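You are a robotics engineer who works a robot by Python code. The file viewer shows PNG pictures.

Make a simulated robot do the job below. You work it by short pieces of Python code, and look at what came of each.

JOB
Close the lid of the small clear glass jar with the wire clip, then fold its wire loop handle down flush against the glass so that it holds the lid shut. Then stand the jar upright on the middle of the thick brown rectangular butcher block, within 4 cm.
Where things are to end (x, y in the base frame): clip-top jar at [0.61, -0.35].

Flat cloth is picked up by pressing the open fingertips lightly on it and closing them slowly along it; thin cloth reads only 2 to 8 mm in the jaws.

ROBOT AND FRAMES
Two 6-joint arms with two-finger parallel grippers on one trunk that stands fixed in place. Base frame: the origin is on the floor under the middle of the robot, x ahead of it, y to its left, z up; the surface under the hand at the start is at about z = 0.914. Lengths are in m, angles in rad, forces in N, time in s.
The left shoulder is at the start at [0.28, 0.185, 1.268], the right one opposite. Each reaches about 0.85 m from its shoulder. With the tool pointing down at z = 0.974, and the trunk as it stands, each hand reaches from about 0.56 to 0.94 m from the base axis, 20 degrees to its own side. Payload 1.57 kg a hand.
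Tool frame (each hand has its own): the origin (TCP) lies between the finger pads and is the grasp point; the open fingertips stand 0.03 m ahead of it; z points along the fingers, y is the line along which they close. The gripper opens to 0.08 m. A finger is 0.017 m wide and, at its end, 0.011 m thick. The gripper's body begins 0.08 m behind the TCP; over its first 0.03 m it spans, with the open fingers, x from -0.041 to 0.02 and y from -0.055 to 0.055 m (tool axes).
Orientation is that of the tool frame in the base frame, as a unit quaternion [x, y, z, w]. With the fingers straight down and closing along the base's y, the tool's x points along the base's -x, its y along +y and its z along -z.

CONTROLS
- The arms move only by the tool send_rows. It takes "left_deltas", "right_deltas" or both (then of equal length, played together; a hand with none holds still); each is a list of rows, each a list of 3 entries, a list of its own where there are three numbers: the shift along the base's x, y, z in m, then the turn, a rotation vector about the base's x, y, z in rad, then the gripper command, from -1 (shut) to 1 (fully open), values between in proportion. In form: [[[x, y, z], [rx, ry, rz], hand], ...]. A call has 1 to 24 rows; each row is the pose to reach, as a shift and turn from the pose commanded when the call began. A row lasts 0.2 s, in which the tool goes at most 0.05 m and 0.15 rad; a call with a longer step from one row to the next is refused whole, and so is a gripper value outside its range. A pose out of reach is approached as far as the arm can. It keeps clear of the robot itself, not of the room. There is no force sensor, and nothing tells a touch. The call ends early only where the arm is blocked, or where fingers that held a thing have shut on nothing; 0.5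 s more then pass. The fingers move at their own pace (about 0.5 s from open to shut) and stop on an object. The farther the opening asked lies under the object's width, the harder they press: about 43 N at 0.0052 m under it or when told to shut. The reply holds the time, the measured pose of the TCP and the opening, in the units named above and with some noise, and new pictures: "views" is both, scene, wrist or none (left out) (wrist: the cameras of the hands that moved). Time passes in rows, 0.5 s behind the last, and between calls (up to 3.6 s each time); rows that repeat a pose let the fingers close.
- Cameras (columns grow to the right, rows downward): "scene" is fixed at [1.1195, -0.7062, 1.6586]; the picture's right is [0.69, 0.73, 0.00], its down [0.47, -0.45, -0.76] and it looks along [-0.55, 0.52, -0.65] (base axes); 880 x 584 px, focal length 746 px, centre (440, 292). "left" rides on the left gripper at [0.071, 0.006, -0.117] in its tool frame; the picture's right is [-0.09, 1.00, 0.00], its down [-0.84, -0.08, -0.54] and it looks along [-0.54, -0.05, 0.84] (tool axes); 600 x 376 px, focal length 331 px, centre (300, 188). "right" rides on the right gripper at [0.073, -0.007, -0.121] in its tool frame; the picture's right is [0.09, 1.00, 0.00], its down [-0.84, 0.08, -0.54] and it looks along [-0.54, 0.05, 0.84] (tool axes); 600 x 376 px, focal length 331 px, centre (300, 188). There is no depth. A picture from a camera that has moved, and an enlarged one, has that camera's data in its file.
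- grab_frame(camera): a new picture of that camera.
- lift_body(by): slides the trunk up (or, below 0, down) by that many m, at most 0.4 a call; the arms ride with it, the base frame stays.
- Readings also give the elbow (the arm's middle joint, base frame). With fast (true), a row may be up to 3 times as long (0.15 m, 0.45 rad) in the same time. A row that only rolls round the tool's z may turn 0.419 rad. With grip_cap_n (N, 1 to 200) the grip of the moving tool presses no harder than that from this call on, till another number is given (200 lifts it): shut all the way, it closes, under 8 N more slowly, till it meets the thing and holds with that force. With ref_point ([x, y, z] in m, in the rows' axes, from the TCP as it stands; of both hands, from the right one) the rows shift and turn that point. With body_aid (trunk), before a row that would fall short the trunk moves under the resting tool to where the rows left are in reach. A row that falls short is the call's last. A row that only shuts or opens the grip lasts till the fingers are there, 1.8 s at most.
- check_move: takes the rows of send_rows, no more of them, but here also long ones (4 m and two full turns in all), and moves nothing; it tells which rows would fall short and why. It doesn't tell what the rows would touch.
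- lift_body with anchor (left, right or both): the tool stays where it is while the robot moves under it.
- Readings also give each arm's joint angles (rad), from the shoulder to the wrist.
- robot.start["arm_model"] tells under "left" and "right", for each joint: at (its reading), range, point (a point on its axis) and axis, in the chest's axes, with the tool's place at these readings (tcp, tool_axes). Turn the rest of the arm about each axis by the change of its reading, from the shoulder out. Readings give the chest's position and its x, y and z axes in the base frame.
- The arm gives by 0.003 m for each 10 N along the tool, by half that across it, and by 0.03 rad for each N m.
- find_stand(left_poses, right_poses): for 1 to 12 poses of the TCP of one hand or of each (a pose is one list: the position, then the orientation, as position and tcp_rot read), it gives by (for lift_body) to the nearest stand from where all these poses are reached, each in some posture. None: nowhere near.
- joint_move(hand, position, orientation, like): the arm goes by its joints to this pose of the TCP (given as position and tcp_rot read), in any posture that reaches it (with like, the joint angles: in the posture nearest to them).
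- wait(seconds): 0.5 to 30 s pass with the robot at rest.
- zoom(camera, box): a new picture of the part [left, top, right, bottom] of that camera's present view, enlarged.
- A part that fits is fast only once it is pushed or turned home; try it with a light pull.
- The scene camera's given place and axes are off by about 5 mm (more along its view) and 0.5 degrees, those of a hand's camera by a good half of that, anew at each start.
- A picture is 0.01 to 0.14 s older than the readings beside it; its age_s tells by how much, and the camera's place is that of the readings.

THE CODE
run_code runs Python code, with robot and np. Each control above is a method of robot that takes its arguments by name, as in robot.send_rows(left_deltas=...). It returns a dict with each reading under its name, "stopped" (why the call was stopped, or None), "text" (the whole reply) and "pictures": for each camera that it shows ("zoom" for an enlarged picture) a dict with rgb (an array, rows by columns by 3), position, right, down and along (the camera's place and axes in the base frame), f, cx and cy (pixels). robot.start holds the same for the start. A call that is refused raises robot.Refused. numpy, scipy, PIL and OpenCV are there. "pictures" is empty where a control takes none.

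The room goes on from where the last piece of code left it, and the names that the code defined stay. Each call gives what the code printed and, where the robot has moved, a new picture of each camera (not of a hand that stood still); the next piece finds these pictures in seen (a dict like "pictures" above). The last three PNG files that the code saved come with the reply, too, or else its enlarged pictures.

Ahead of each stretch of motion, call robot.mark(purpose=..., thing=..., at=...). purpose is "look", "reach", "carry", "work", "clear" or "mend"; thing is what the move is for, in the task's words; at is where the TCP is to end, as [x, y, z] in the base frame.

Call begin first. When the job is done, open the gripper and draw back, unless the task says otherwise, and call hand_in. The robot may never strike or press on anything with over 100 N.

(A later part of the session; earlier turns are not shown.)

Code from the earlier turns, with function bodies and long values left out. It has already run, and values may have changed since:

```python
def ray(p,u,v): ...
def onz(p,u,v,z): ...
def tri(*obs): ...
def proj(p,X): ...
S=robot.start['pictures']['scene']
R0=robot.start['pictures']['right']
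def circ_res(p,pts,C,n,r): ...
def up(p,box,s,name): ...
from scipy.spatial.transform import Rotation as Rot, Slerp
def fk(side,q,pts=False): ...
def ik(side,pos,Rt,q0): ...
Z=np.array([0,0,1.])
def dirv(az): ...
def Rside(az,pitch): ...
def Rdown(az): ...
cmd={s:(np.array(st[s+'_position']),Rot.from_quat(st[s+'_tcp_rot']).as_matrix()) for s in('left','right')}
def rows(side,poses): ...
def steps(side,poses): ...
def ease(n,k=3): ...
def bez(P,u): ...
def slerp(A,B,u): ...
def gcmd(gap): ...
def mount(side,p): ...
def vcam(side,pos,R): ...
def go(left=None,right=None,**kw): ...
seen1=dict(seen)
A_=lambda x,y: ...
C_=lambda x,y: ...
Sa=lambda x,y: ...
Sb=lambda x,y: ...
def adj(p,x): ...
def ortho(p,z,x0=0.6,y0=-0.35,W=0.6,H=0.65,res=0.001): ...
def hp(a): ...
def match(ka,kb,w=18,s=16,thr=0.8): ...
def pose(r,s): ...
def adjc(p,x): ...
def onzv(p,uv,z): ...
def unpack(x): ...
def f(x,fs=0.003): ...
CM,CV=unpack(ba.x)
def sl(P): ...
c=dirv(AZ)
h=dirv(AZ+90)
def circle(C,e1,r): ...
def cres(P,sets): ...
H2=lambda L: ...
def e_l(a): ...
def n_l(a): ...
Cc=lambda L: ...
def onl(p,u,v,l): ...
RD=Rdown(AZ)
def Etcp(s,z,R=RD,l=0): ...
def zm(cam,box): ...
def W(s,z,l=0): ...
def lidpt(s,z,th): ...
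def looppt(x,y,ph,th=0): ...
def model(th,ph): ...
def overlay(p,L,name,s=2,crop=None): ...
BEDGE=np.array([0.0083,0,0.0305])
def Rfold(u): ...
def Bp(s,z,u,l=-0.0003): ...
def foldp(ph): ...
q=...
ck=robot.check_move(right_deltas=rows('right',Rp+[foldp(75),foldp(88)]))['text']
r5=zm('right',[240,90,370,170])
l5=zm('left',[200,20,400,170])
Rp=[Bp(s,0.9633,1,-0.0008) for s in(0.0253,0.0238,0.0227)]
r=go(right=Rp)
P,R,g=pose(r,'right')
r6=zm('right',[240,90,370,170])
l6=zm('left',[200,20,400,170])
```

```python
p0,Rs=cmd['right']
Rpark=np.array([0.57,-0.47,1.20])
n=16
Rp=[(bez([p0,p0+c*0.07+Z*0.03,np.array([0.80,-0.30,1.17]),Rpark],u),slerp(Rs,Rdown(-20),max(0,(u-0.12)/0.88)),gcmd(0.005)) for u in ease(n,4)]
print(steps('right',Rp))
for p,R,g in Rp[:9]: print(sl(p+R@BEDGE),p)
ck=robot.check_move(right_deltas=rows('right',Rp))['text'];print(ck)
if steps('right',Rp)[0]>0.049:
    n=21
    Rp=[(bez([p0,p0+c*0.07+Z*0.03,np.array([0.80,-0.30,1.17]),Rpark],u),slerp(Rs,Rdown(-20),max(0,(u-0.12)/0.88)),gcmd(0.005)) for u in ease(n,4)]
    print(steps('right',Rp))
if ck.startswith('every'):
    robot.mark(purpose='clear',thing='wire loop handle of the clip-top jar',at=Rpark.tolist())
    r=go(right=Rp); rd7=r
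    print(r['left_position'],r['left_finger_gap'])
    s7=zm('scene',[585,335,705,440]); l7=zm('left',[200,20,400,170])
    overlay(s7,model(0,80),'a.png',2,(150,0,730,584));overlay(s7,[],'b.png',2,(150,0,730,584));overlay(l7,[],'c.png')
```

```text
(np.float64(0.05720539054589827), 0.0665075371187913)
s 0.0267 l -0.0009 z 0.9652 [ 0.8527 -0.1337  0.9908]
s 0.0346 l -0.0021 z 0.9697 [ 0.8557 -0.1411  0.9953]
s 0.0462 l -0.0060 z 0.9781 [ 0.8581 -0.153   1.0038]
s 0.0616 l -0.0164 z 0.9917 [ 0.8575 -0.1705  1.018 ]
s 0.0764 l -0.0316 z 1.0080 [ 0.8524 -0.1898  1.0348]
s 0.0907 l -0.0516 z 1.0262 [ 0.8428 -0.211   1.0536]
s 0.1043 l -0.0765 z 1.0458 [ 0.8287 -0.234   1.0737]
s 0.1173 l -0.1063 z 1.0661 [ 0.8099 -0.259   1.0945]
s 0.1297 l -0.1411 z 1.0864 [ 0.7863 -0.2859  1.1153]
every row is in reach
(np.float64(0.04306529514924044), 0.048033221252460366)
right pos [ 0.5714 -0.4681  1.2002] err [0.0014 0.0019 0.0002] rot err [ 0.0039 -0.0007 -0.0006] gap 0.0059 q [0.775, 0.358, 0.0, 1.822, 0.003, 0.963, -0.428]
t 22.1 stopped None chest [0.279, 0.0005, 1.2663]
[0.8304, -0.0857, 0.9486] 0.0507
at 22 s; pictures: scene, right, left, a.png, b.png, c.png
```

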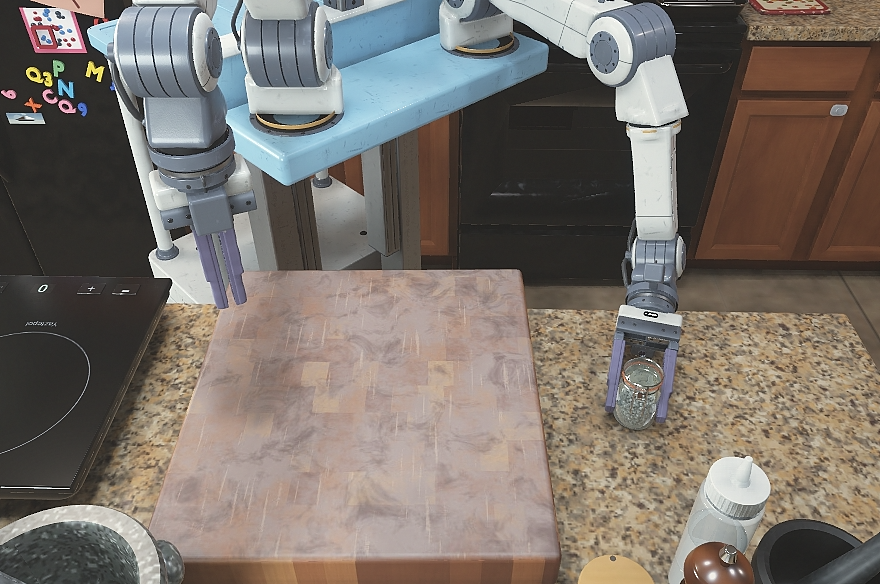

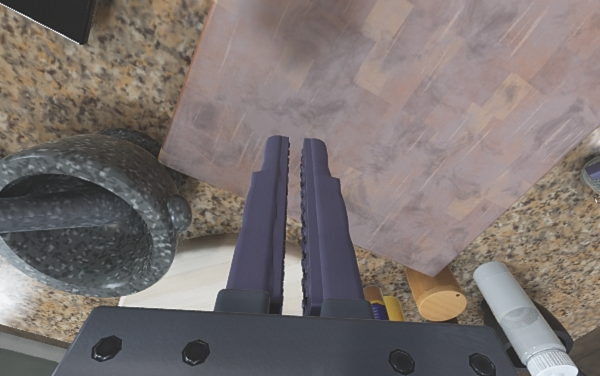

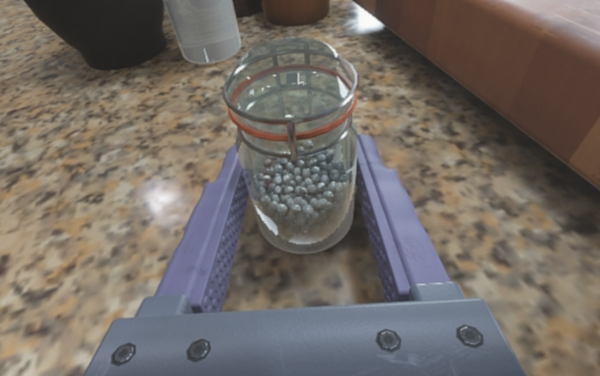

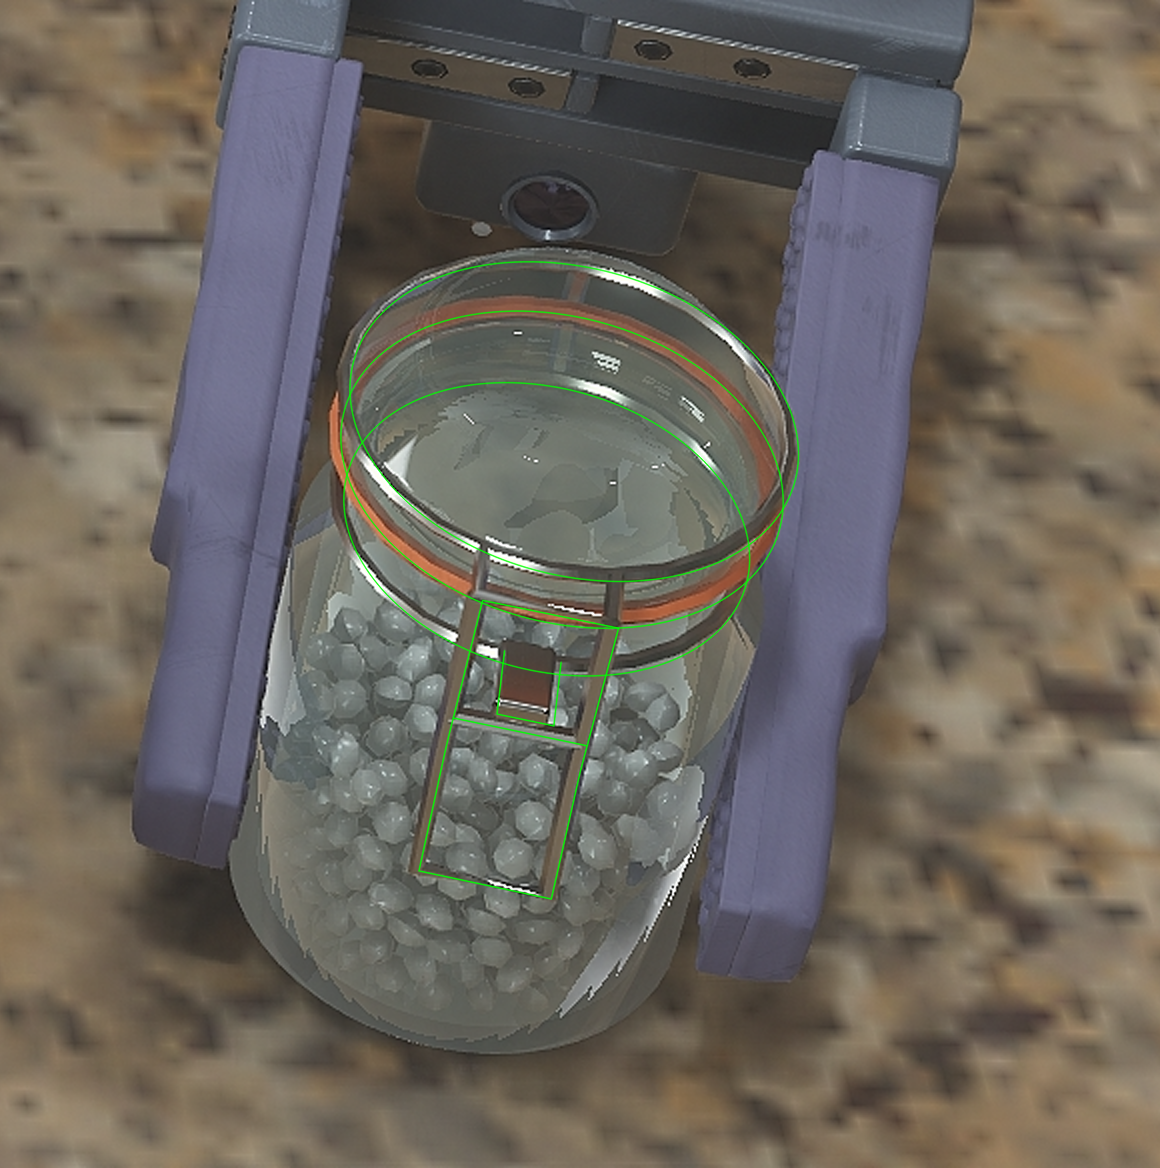

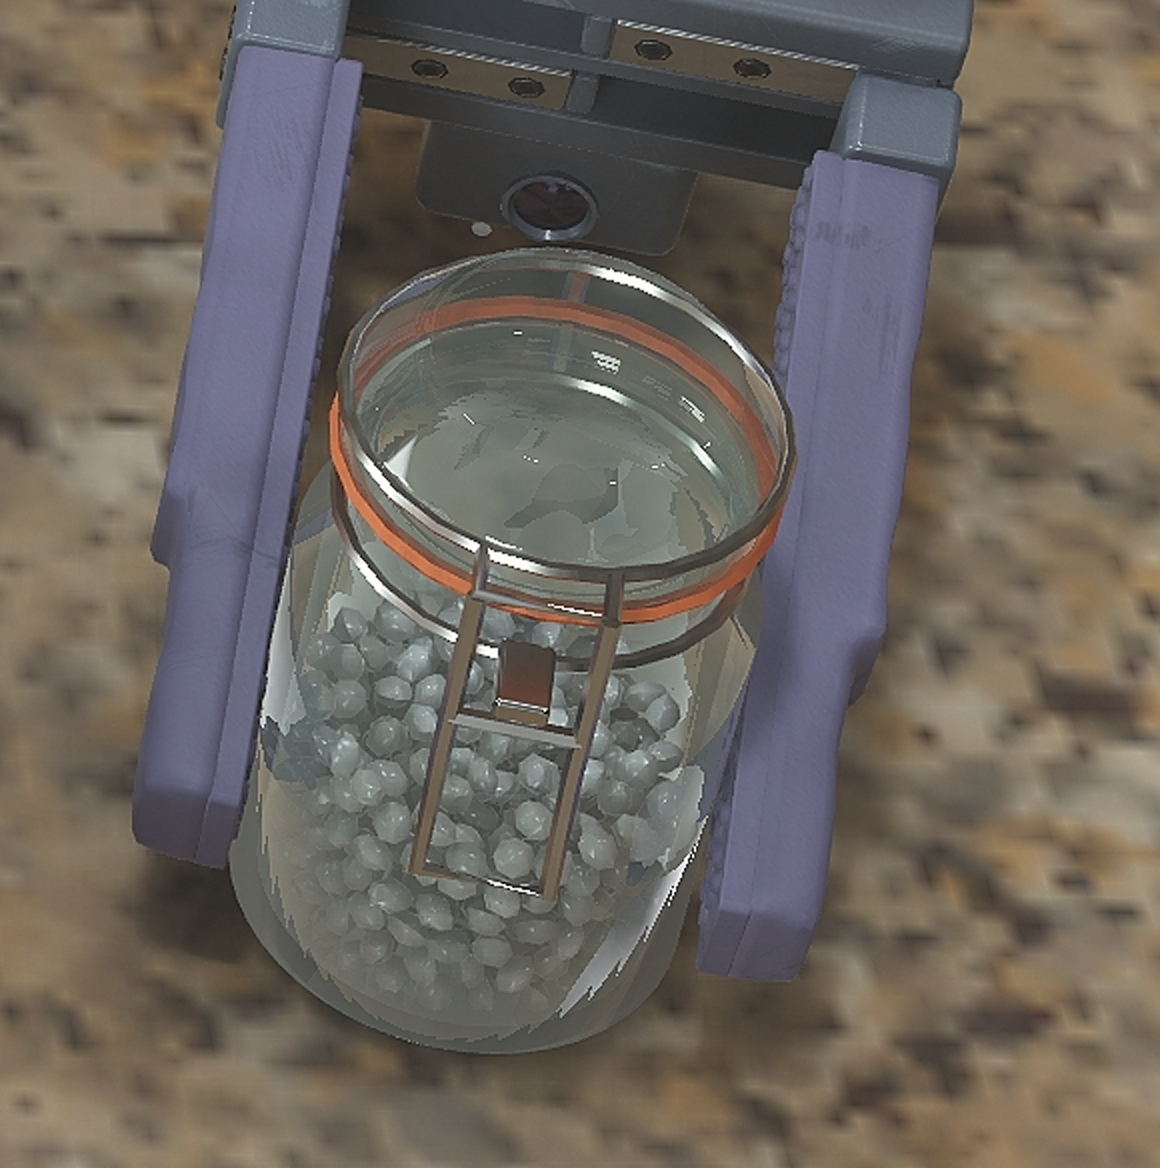

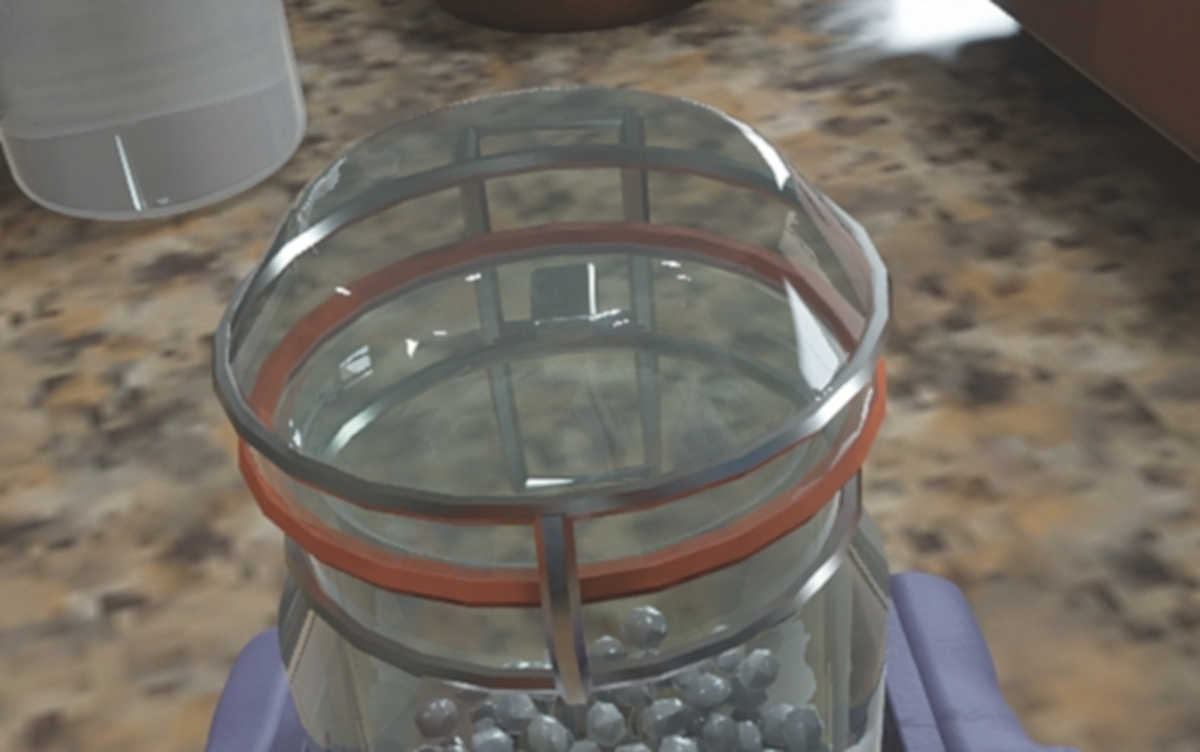

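```python
rB=adjc(seen['right'],CM['R']); sB=zm('scene',[130,260,580,570]); R0c=adjc(R0,CV['R0']); R1c=adjc(seen1['right'],CV['R1'])
for nm,(pa,pb),(x0,y0,w_,h_) in [('S-R',(sB,rB),(0.56,-0.40,0.16,0.14)),('S-R0',(sB,R0c),(0.52,-0.42,0.10,0.18)),('R-R0',(rB,R0c),(0.55,-0.40,0.08,0.14)),('S-R1',(sB,R1c),(0.60,-0.36,0.06,0.14)),('R-R1',(rB,R1c),(0.60,-0.36,0.06,0.12))]:
    zs=np.arange(0.970,0.995,0.0005)
    sc_=[np.corrcoef(hp(ortho(pa,z,x0,y0,w_,h_)).ravel(),hp(ortho(pb,z,x0,y0,w_,h_)).ravel())[0,1] for z in zs]
    print(nm,zs[np.argmax(sc_)].round(4),max(sc_).round(3))
Sc=adjc(S,CM['S']); cc=[onz(Sc,*uv,0.982) for uv in [(233,270),(521,269),(561,557),(143,555)]];print(np.mean(cc,0))
```

```text
S-R 0.9855 0.392
S-R0 0.9845 0.895
R-R0 0.984 0.138
S-R1 0.984 0.967
R-R1 0.984 0.873
[ 0.6098 -0.3423  0.982 ]
at 22 s; pictures: 054_zoom.png
```

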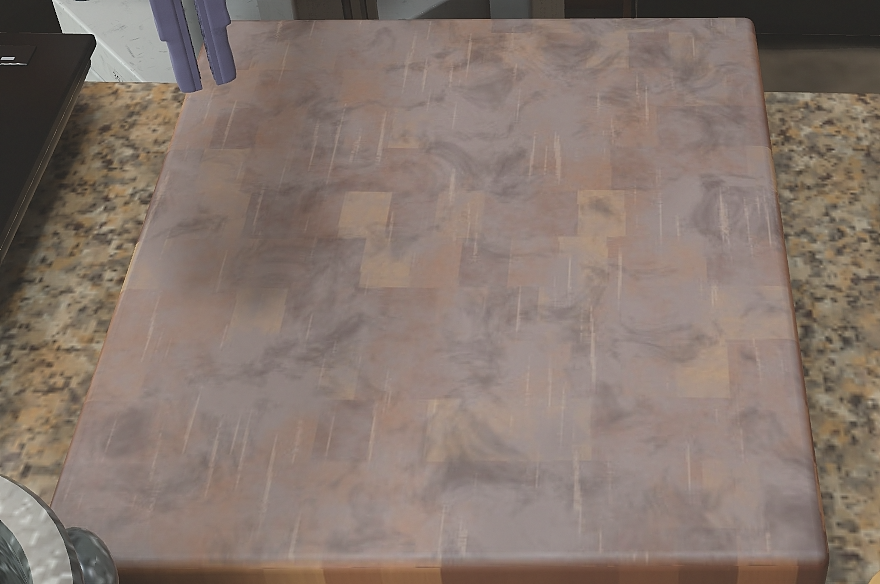

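```python
p0,Rs=cmd['left']
RE=Rside(-90,15)
Lplace=np.array([0.61,-0.348,0.947+0.0708-0.0008])-RE[:,2]*0.007
n=24
P_=[p0,p0+Z*0.18,Lplace+Z*0.075,Lplace]
uu=np.linspace(0,1,400); pts=np.array([bez(P_,u) for u in uu]); arc=np.r_[0,np.cumsum(np.linalg.norm(np.diff(pts,axis=0),axis=1))]; 
n=20
w=np.array([min(1,(i+1)/4,((n-i)/7)**1.3) for i in range(n)]); us=np.interp(np.cumsum(w)/w.sum()*arc[-1],arc,uu)
Lp=[(bez(P_,u),slerp(Rs,RE,3*u*u-2*u**3),-1) for u in us]
print(steps('left',Lp))
for p,R,g in Lp: print(p,'edge dist %.3f'%((p[:2]-[0.588,-0.04])@[0.686,0.728]),'base over block %.3f'%(p[2]-0.0356-0.984))
ck=robot.check_move(left_deltas=rows('left',Lp))['text'];print(ck)
ok=all((p[2]-0.0356-0.984)>0.015 for p,R,g in Lp if -0.1<(p[:2]-[0.588,-0.04])@[0.686,0.728]<0.06)
if ck.startswith('every') and ok:
    robot.mark(purpose='carry',thing='clip-top jar',at=Lplace.tolist())
    r=go(left=Lp); rd8=r
    u,v=proj(Sc,[0.61,-0.348,1.03]); s8=zm('scene',[int(u-70),int(v-60),int(u+70),int(v+60)]); l8=zm('left',[200,20,400,270])
    u,v=proj(rB,[0.61,-0.348,1.04]); r8=zm('right',[int(u-80),max(0,int(v-55)),min(600,int(u+80)),int(v+55)])
    overlay(s8,[],'a.png',2,(150,0,730,584));overlay(r8,[],'b.png');overlay(l8,[],'c.png')
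```

```text
(np.float64(0.028526031124270518), 0.0445513541960107)
[ 0.8306 -0.0861  0.9559] edge dist 0.133 base over block -0.064
[ 0.8296 -0.0872  0.9701] edge dist 0.131 base over block -0.049
[ 0.8261 -0.0914  0.9908] edge dist 0.126 base over block -0.029
[ 0.8173 -0.1015  1.0159] edge dist 0.113 base over block -0.004
[ 0.8046 -0.1162  1.0367] edge dist 0.093 base over block 0.017
[ 0.7892 -0.134   1.0527] edge dist 0.070 base over block 0.033
[ 0.7722 -0.1537  1.0644] edge dist 0.044 base over block 0.045
[ 0.7543 -0.1744  1.0724] edge dist 0.016 base over block 0.053
[ 0.7359 -0.1956  1.0773] edge dist -0.012 base over block 0.058
[ 0.7173 -0.2171  1.0796] edge dist -0.040 base over block 0.060
[ 0.6987 -0.2387  1.0796] edge dist -0.069 base over block 0.060
[ 0.6801 -0.2602  1.0771] edge dist -0.097 base over block 0.058
[ 0.6617 -0.2814  1.0722] edge dist -0.125 base over block 0.053
[ 0.6438 -0.3022  1.0644] edge dist -0.153 base over block 0.045
[ 0.6298 -0.3184  1.0551] edge dist -0.174 base over block 0.036
[ 0.6197 -0.33    1.045 ] edge dist -0.189 base over block 0.025
[ 0.6136 -0.3371  1.035 ] edge dist -0.199 base over block 0.015
[ 0.6108 -0.3403  1.0266] edge dist -0.203 base over block 0.007
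[ 0.6101 -0.3412  1.0211] edge dist -0.204 base over block 0.001
[ 0.61   -0.3412  1.0188] edge dist -0.204 base over block -0.001
every row is in reach
left pos [ 0.609  -0.3417  1.0196] err [-0.001  -0.0005  0.0008] rot err [-0.0001  0.0034 -0.0026] gap 0.0507 q [-0.752, 1.241, 0.0, 1.564, 2.218, 1.091, 0.281]
t 26.3 stopped None chest [0.2789, 0.0005, 1.2664]
at 26 s; pictures: scene, left, a.png, b.png, c.png
```

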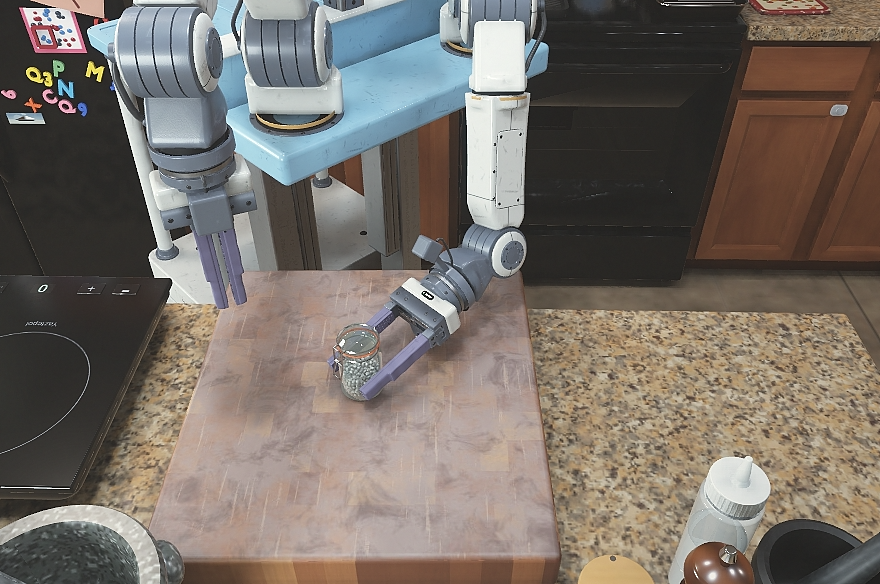

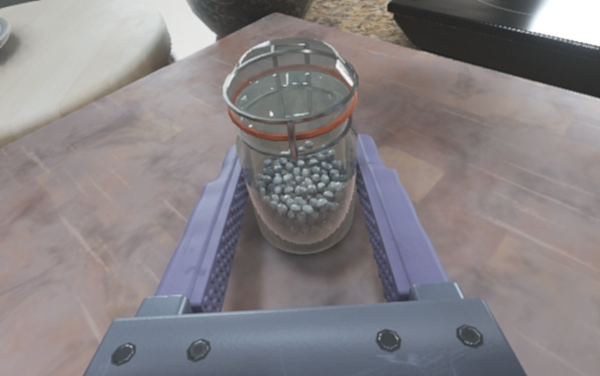

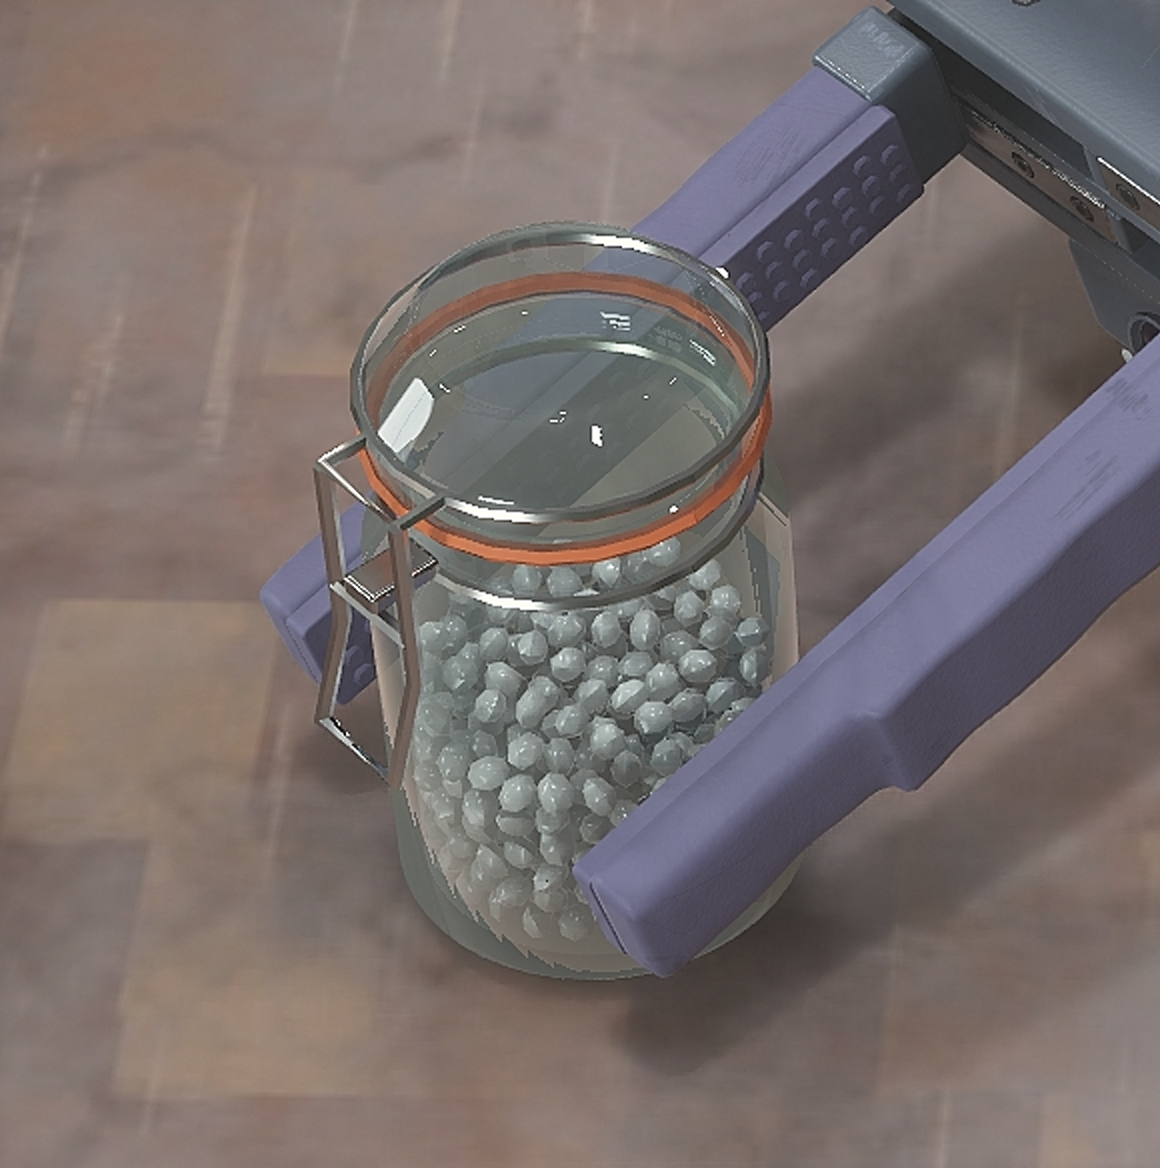

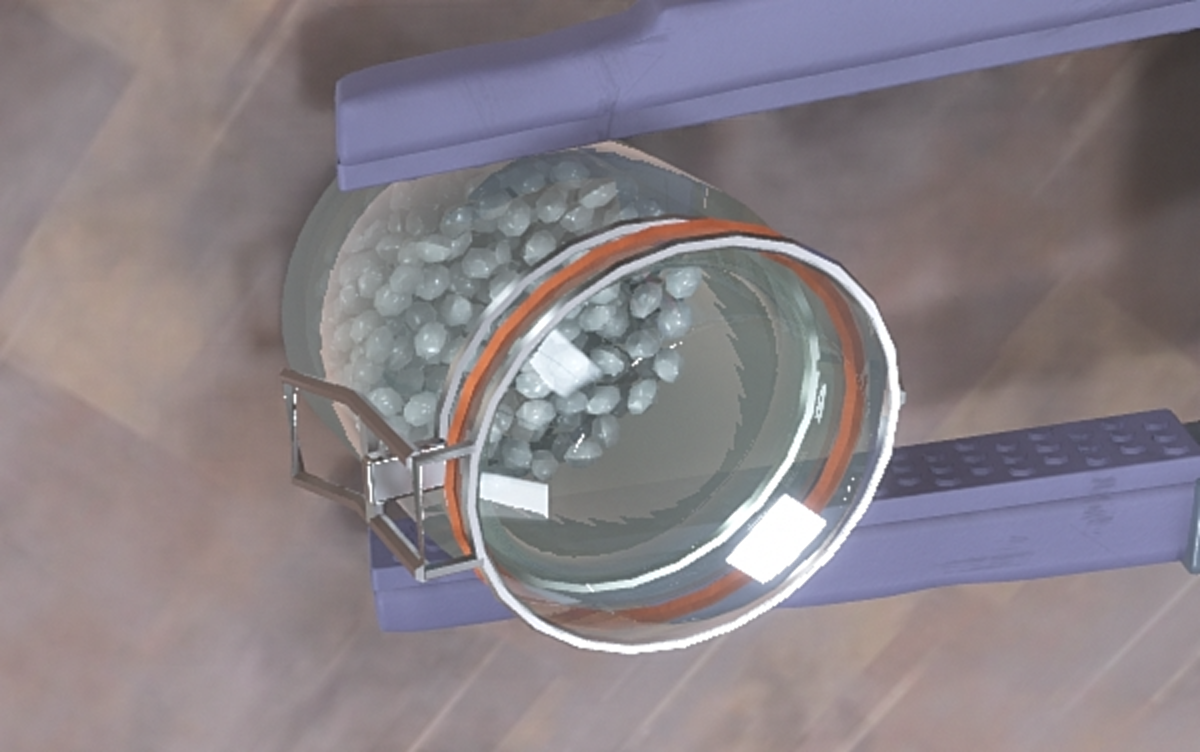

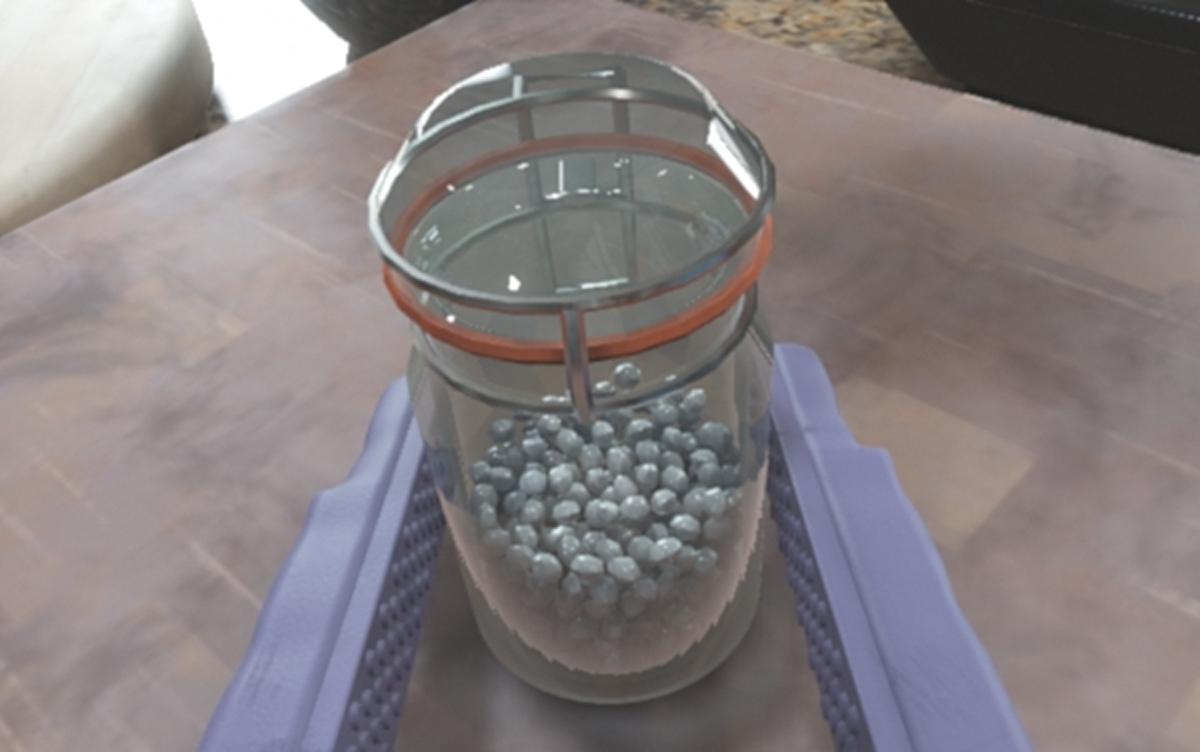

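```python
F={'piv-':((321,463),(415,460)),'piv+':((397,527),(421,573)),'kink-':((341,620),(352,396)),'kink+':((412,685),(362,503)),'end-':((321,718),(287,377)),'end+':((394,785),(297,479)),'lug-':((345,577),(370,460)),'lug+':((376,600),(373,503)),'lidc':((561,377),(685,444))}
T={}
for k,(a,b) in F.items():
    T[k],e=tri((s8,150+a[0]/2,a[1]/2),(r8,b[0]/2,b[1]/2)); print(k,T[k],e)
for s in '-+':
    for k in('kink','end'):
        d=T[k+s]-T['piv'+s]; print(k,'outward from vertical, deg',np.degrees(np.arctan2(-d[1],-d[2])).round(1))
```

```text
piv- [ 0.6037 -0.3784  1.0665] [0.0001, 0.0001]
piv+ [ 0.6179 -0.3785  1.0663] [0.0002, 0.0002]
kink- [ 0.6039 -0.3785  1.0409] [0.0, 0.0]
kink+ [ 0.618  -0.3787  1.0409] [0.0003, 0.0003]
end- [ 0.6041 -0.3832  1.0278] [0.0, 0.0]
end+ [ 0.6182 -0.3832  1.0273] [0.0, 0.0]
lug- [ 0.6081 -0.3799  1.0522] [0.0, 0.0]
lug+ [ 0.6137 -0.3798  1.0523] [0.0002, 0.0002]
lidc [ 0.6103 -0.3481  1.0651] [0.0004, 0.0004]
kink outward from vertical, deg 0.2
end outward from vertical, deg 7.0
kink outward from vertical, deg 0.5
end outward from vertical, deg 6.9
at 26 s; pictures: none, as the robot has not moved
```

```python
p0,Rs=cmd['left']
Lend=p0-Rs[:,2]*0.13+Z*0.06
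Lp=[(p0,Rs,1)]+[(bez([p0,p0-Rs[:,2]*0.09,Lend],u),Rs,1) for u in ease(8)]
ck=robot.check_move(left_deltas=rows('left',Lp))['text'];print(ck,steps('left',Lp))
if ck.startswith('every'):
    robot.mark(purpose='clear',thing='clip-top jar',at=Lend.tolist())
    r=go(left=Lp)
    u,v=proj(Sc,[0.61,-0.348,1.03]); s9=zm('scene',[int(u-70),int(v-60),int(u+70),int(v+60)])
    u,v=proj(rB,[0.61,-0.348,1.04]); r9=zm('right',[int(u-80),max(0,int(v-55)),min(600,int(u+80)),int(v+55)])
    overlay(s9,[],'a.png',2,(150,0,730,584));overlay(r9,[],'b.png')
```

```text
every row is in reach (np.float64(0.02755399603982314), 0.0)
left pos [ 0.609  -0.2159  1.112 ] err [-0.001  -0.0002 -0.0005] rot err [-0.0001  0.0034 -0.0026] gap 0.0797 q [-0.508, 0.888, 0.0, 2.028, 2.011, 1.206, 0.213]
t 29.1 stopped None chest [0.279, 0.0005, 1.2663]
at 29 s; pictures: scene, left, a.png, b.png
```

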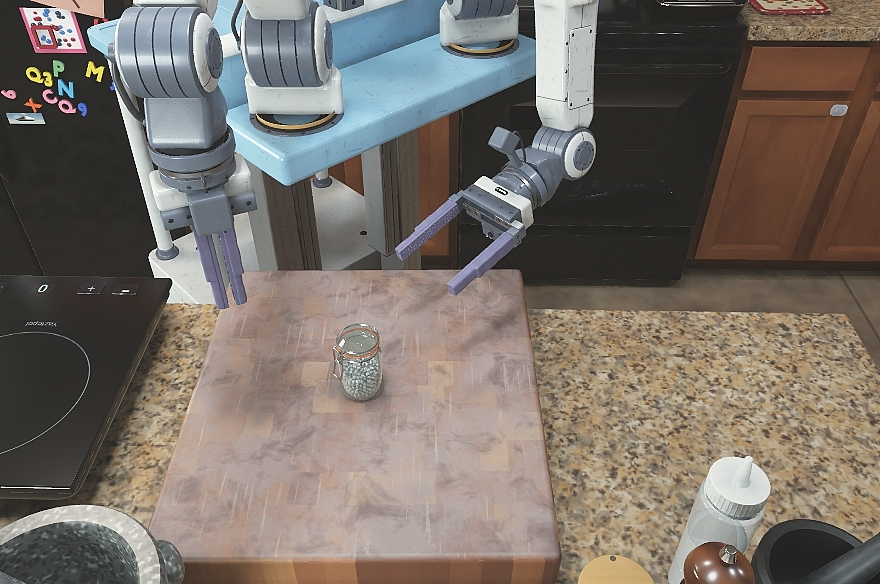

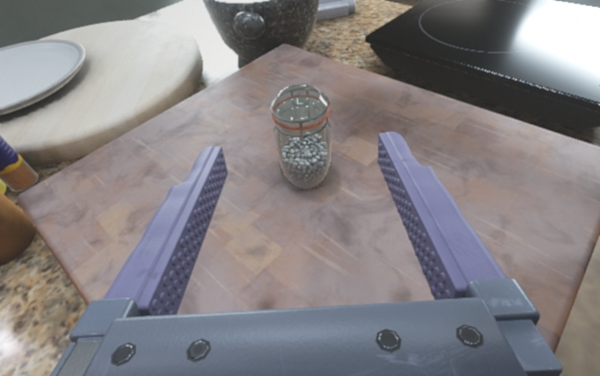

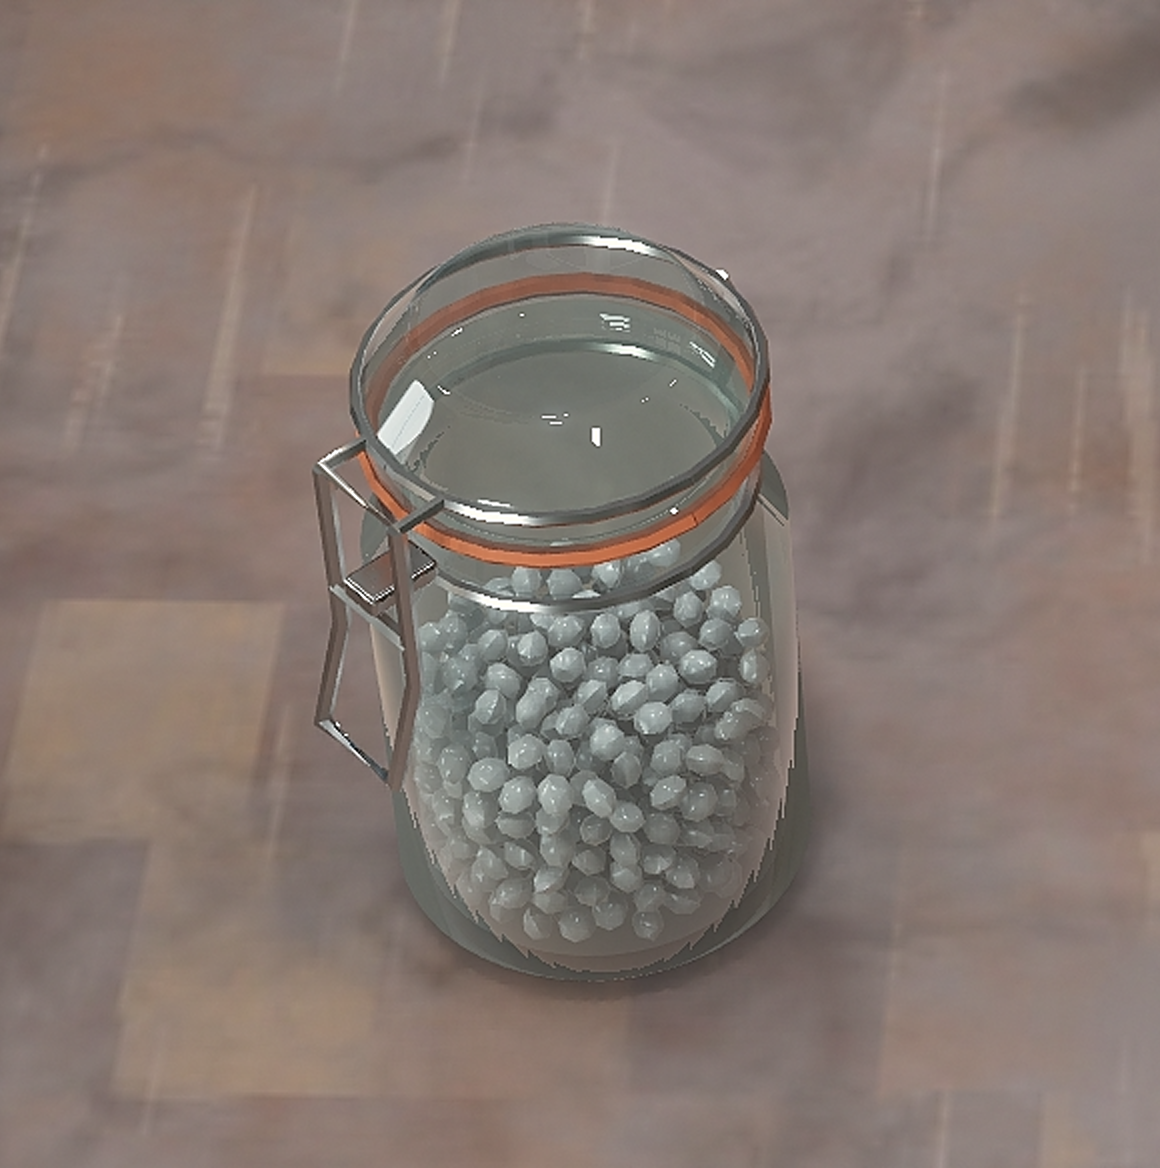

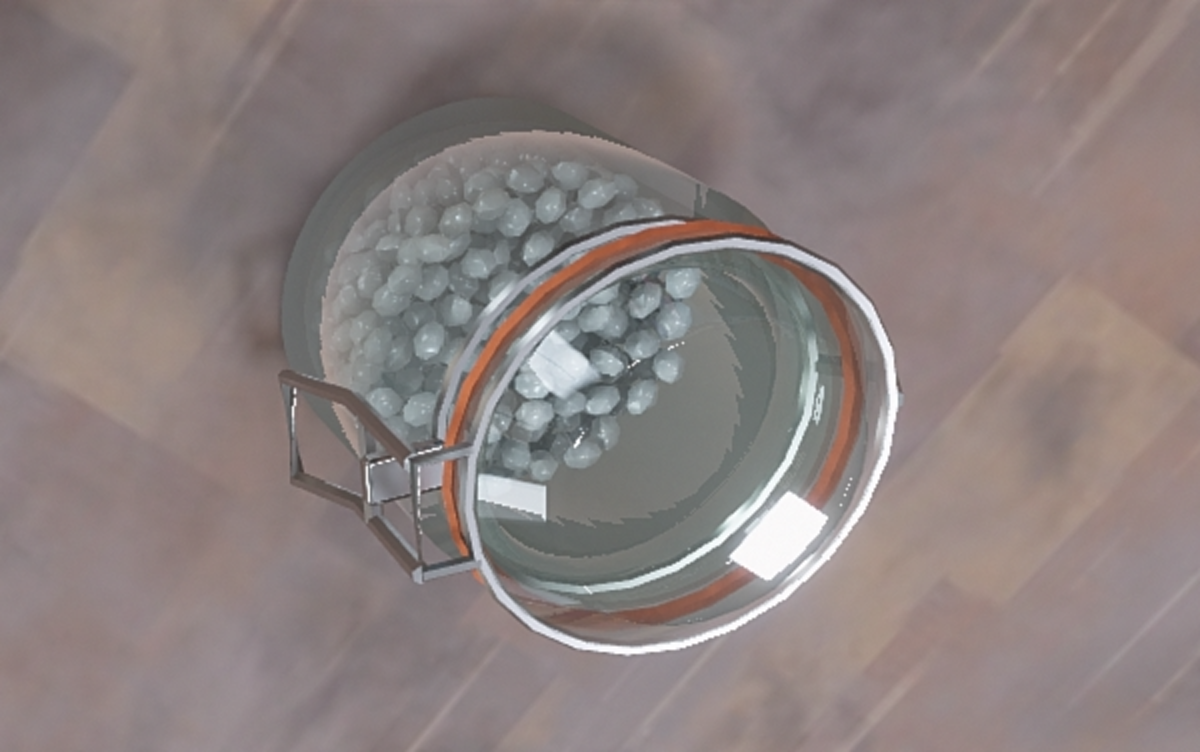

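```python
robot.mark(purpose='clear',thing='clip-top jar',at=cmd['right'][0].tolist())
r=go(right=[(cmd['right'][0],cmd['right'][1],1)])
u,v=proj(Sc,[0.61,-0.348,1.03]); s10=zm('scene',[int(u-70),int(v-60),int(u+70),int(v+60)])
```

```text
right pos [ 0.5717 -0.468   1.2004] err [0.0017 0.002  0.0004] rot err [ 0.0063  0.0009 -0.0006] gap 0.08 q [0.775, 0.36, 0.0, 1.82, 0.002, 0.965, -0.424]
t 29.8 stopped None chest [0.279, 0.0005, 1.2663]
at 30 s; pictures: scene, right, 067_zoom.png
```

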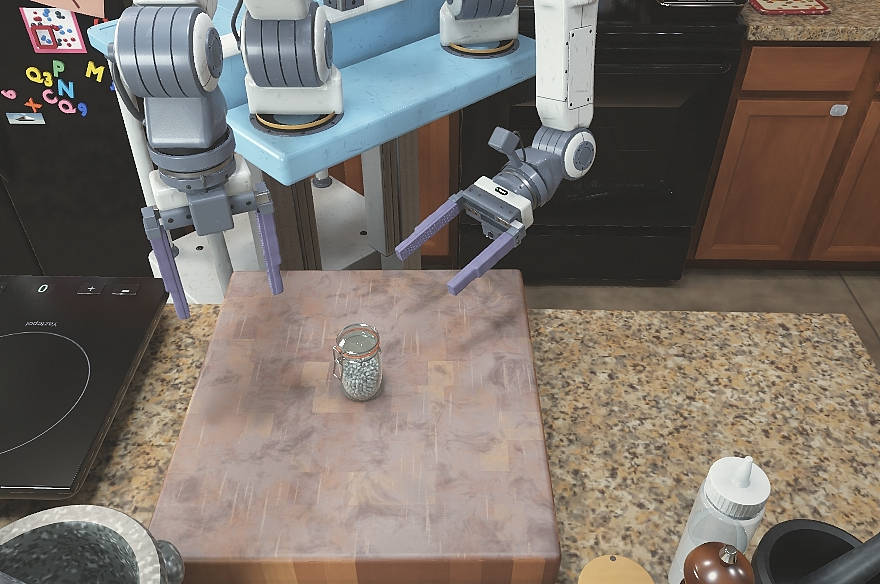

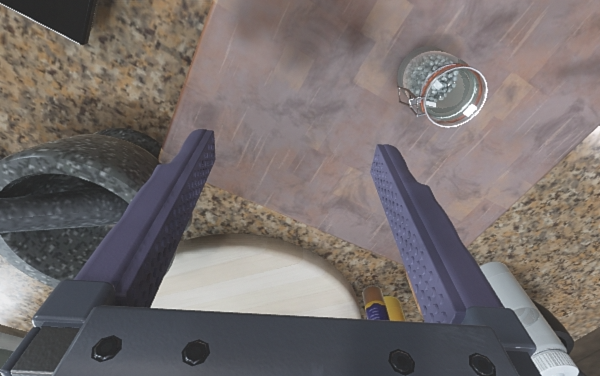

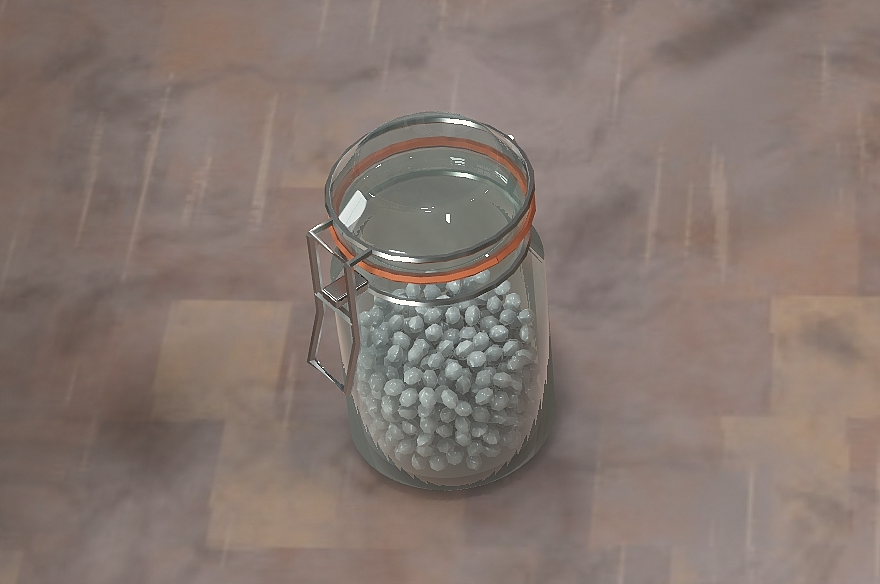

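Request:
hand_in()

```text
Handed in.
```

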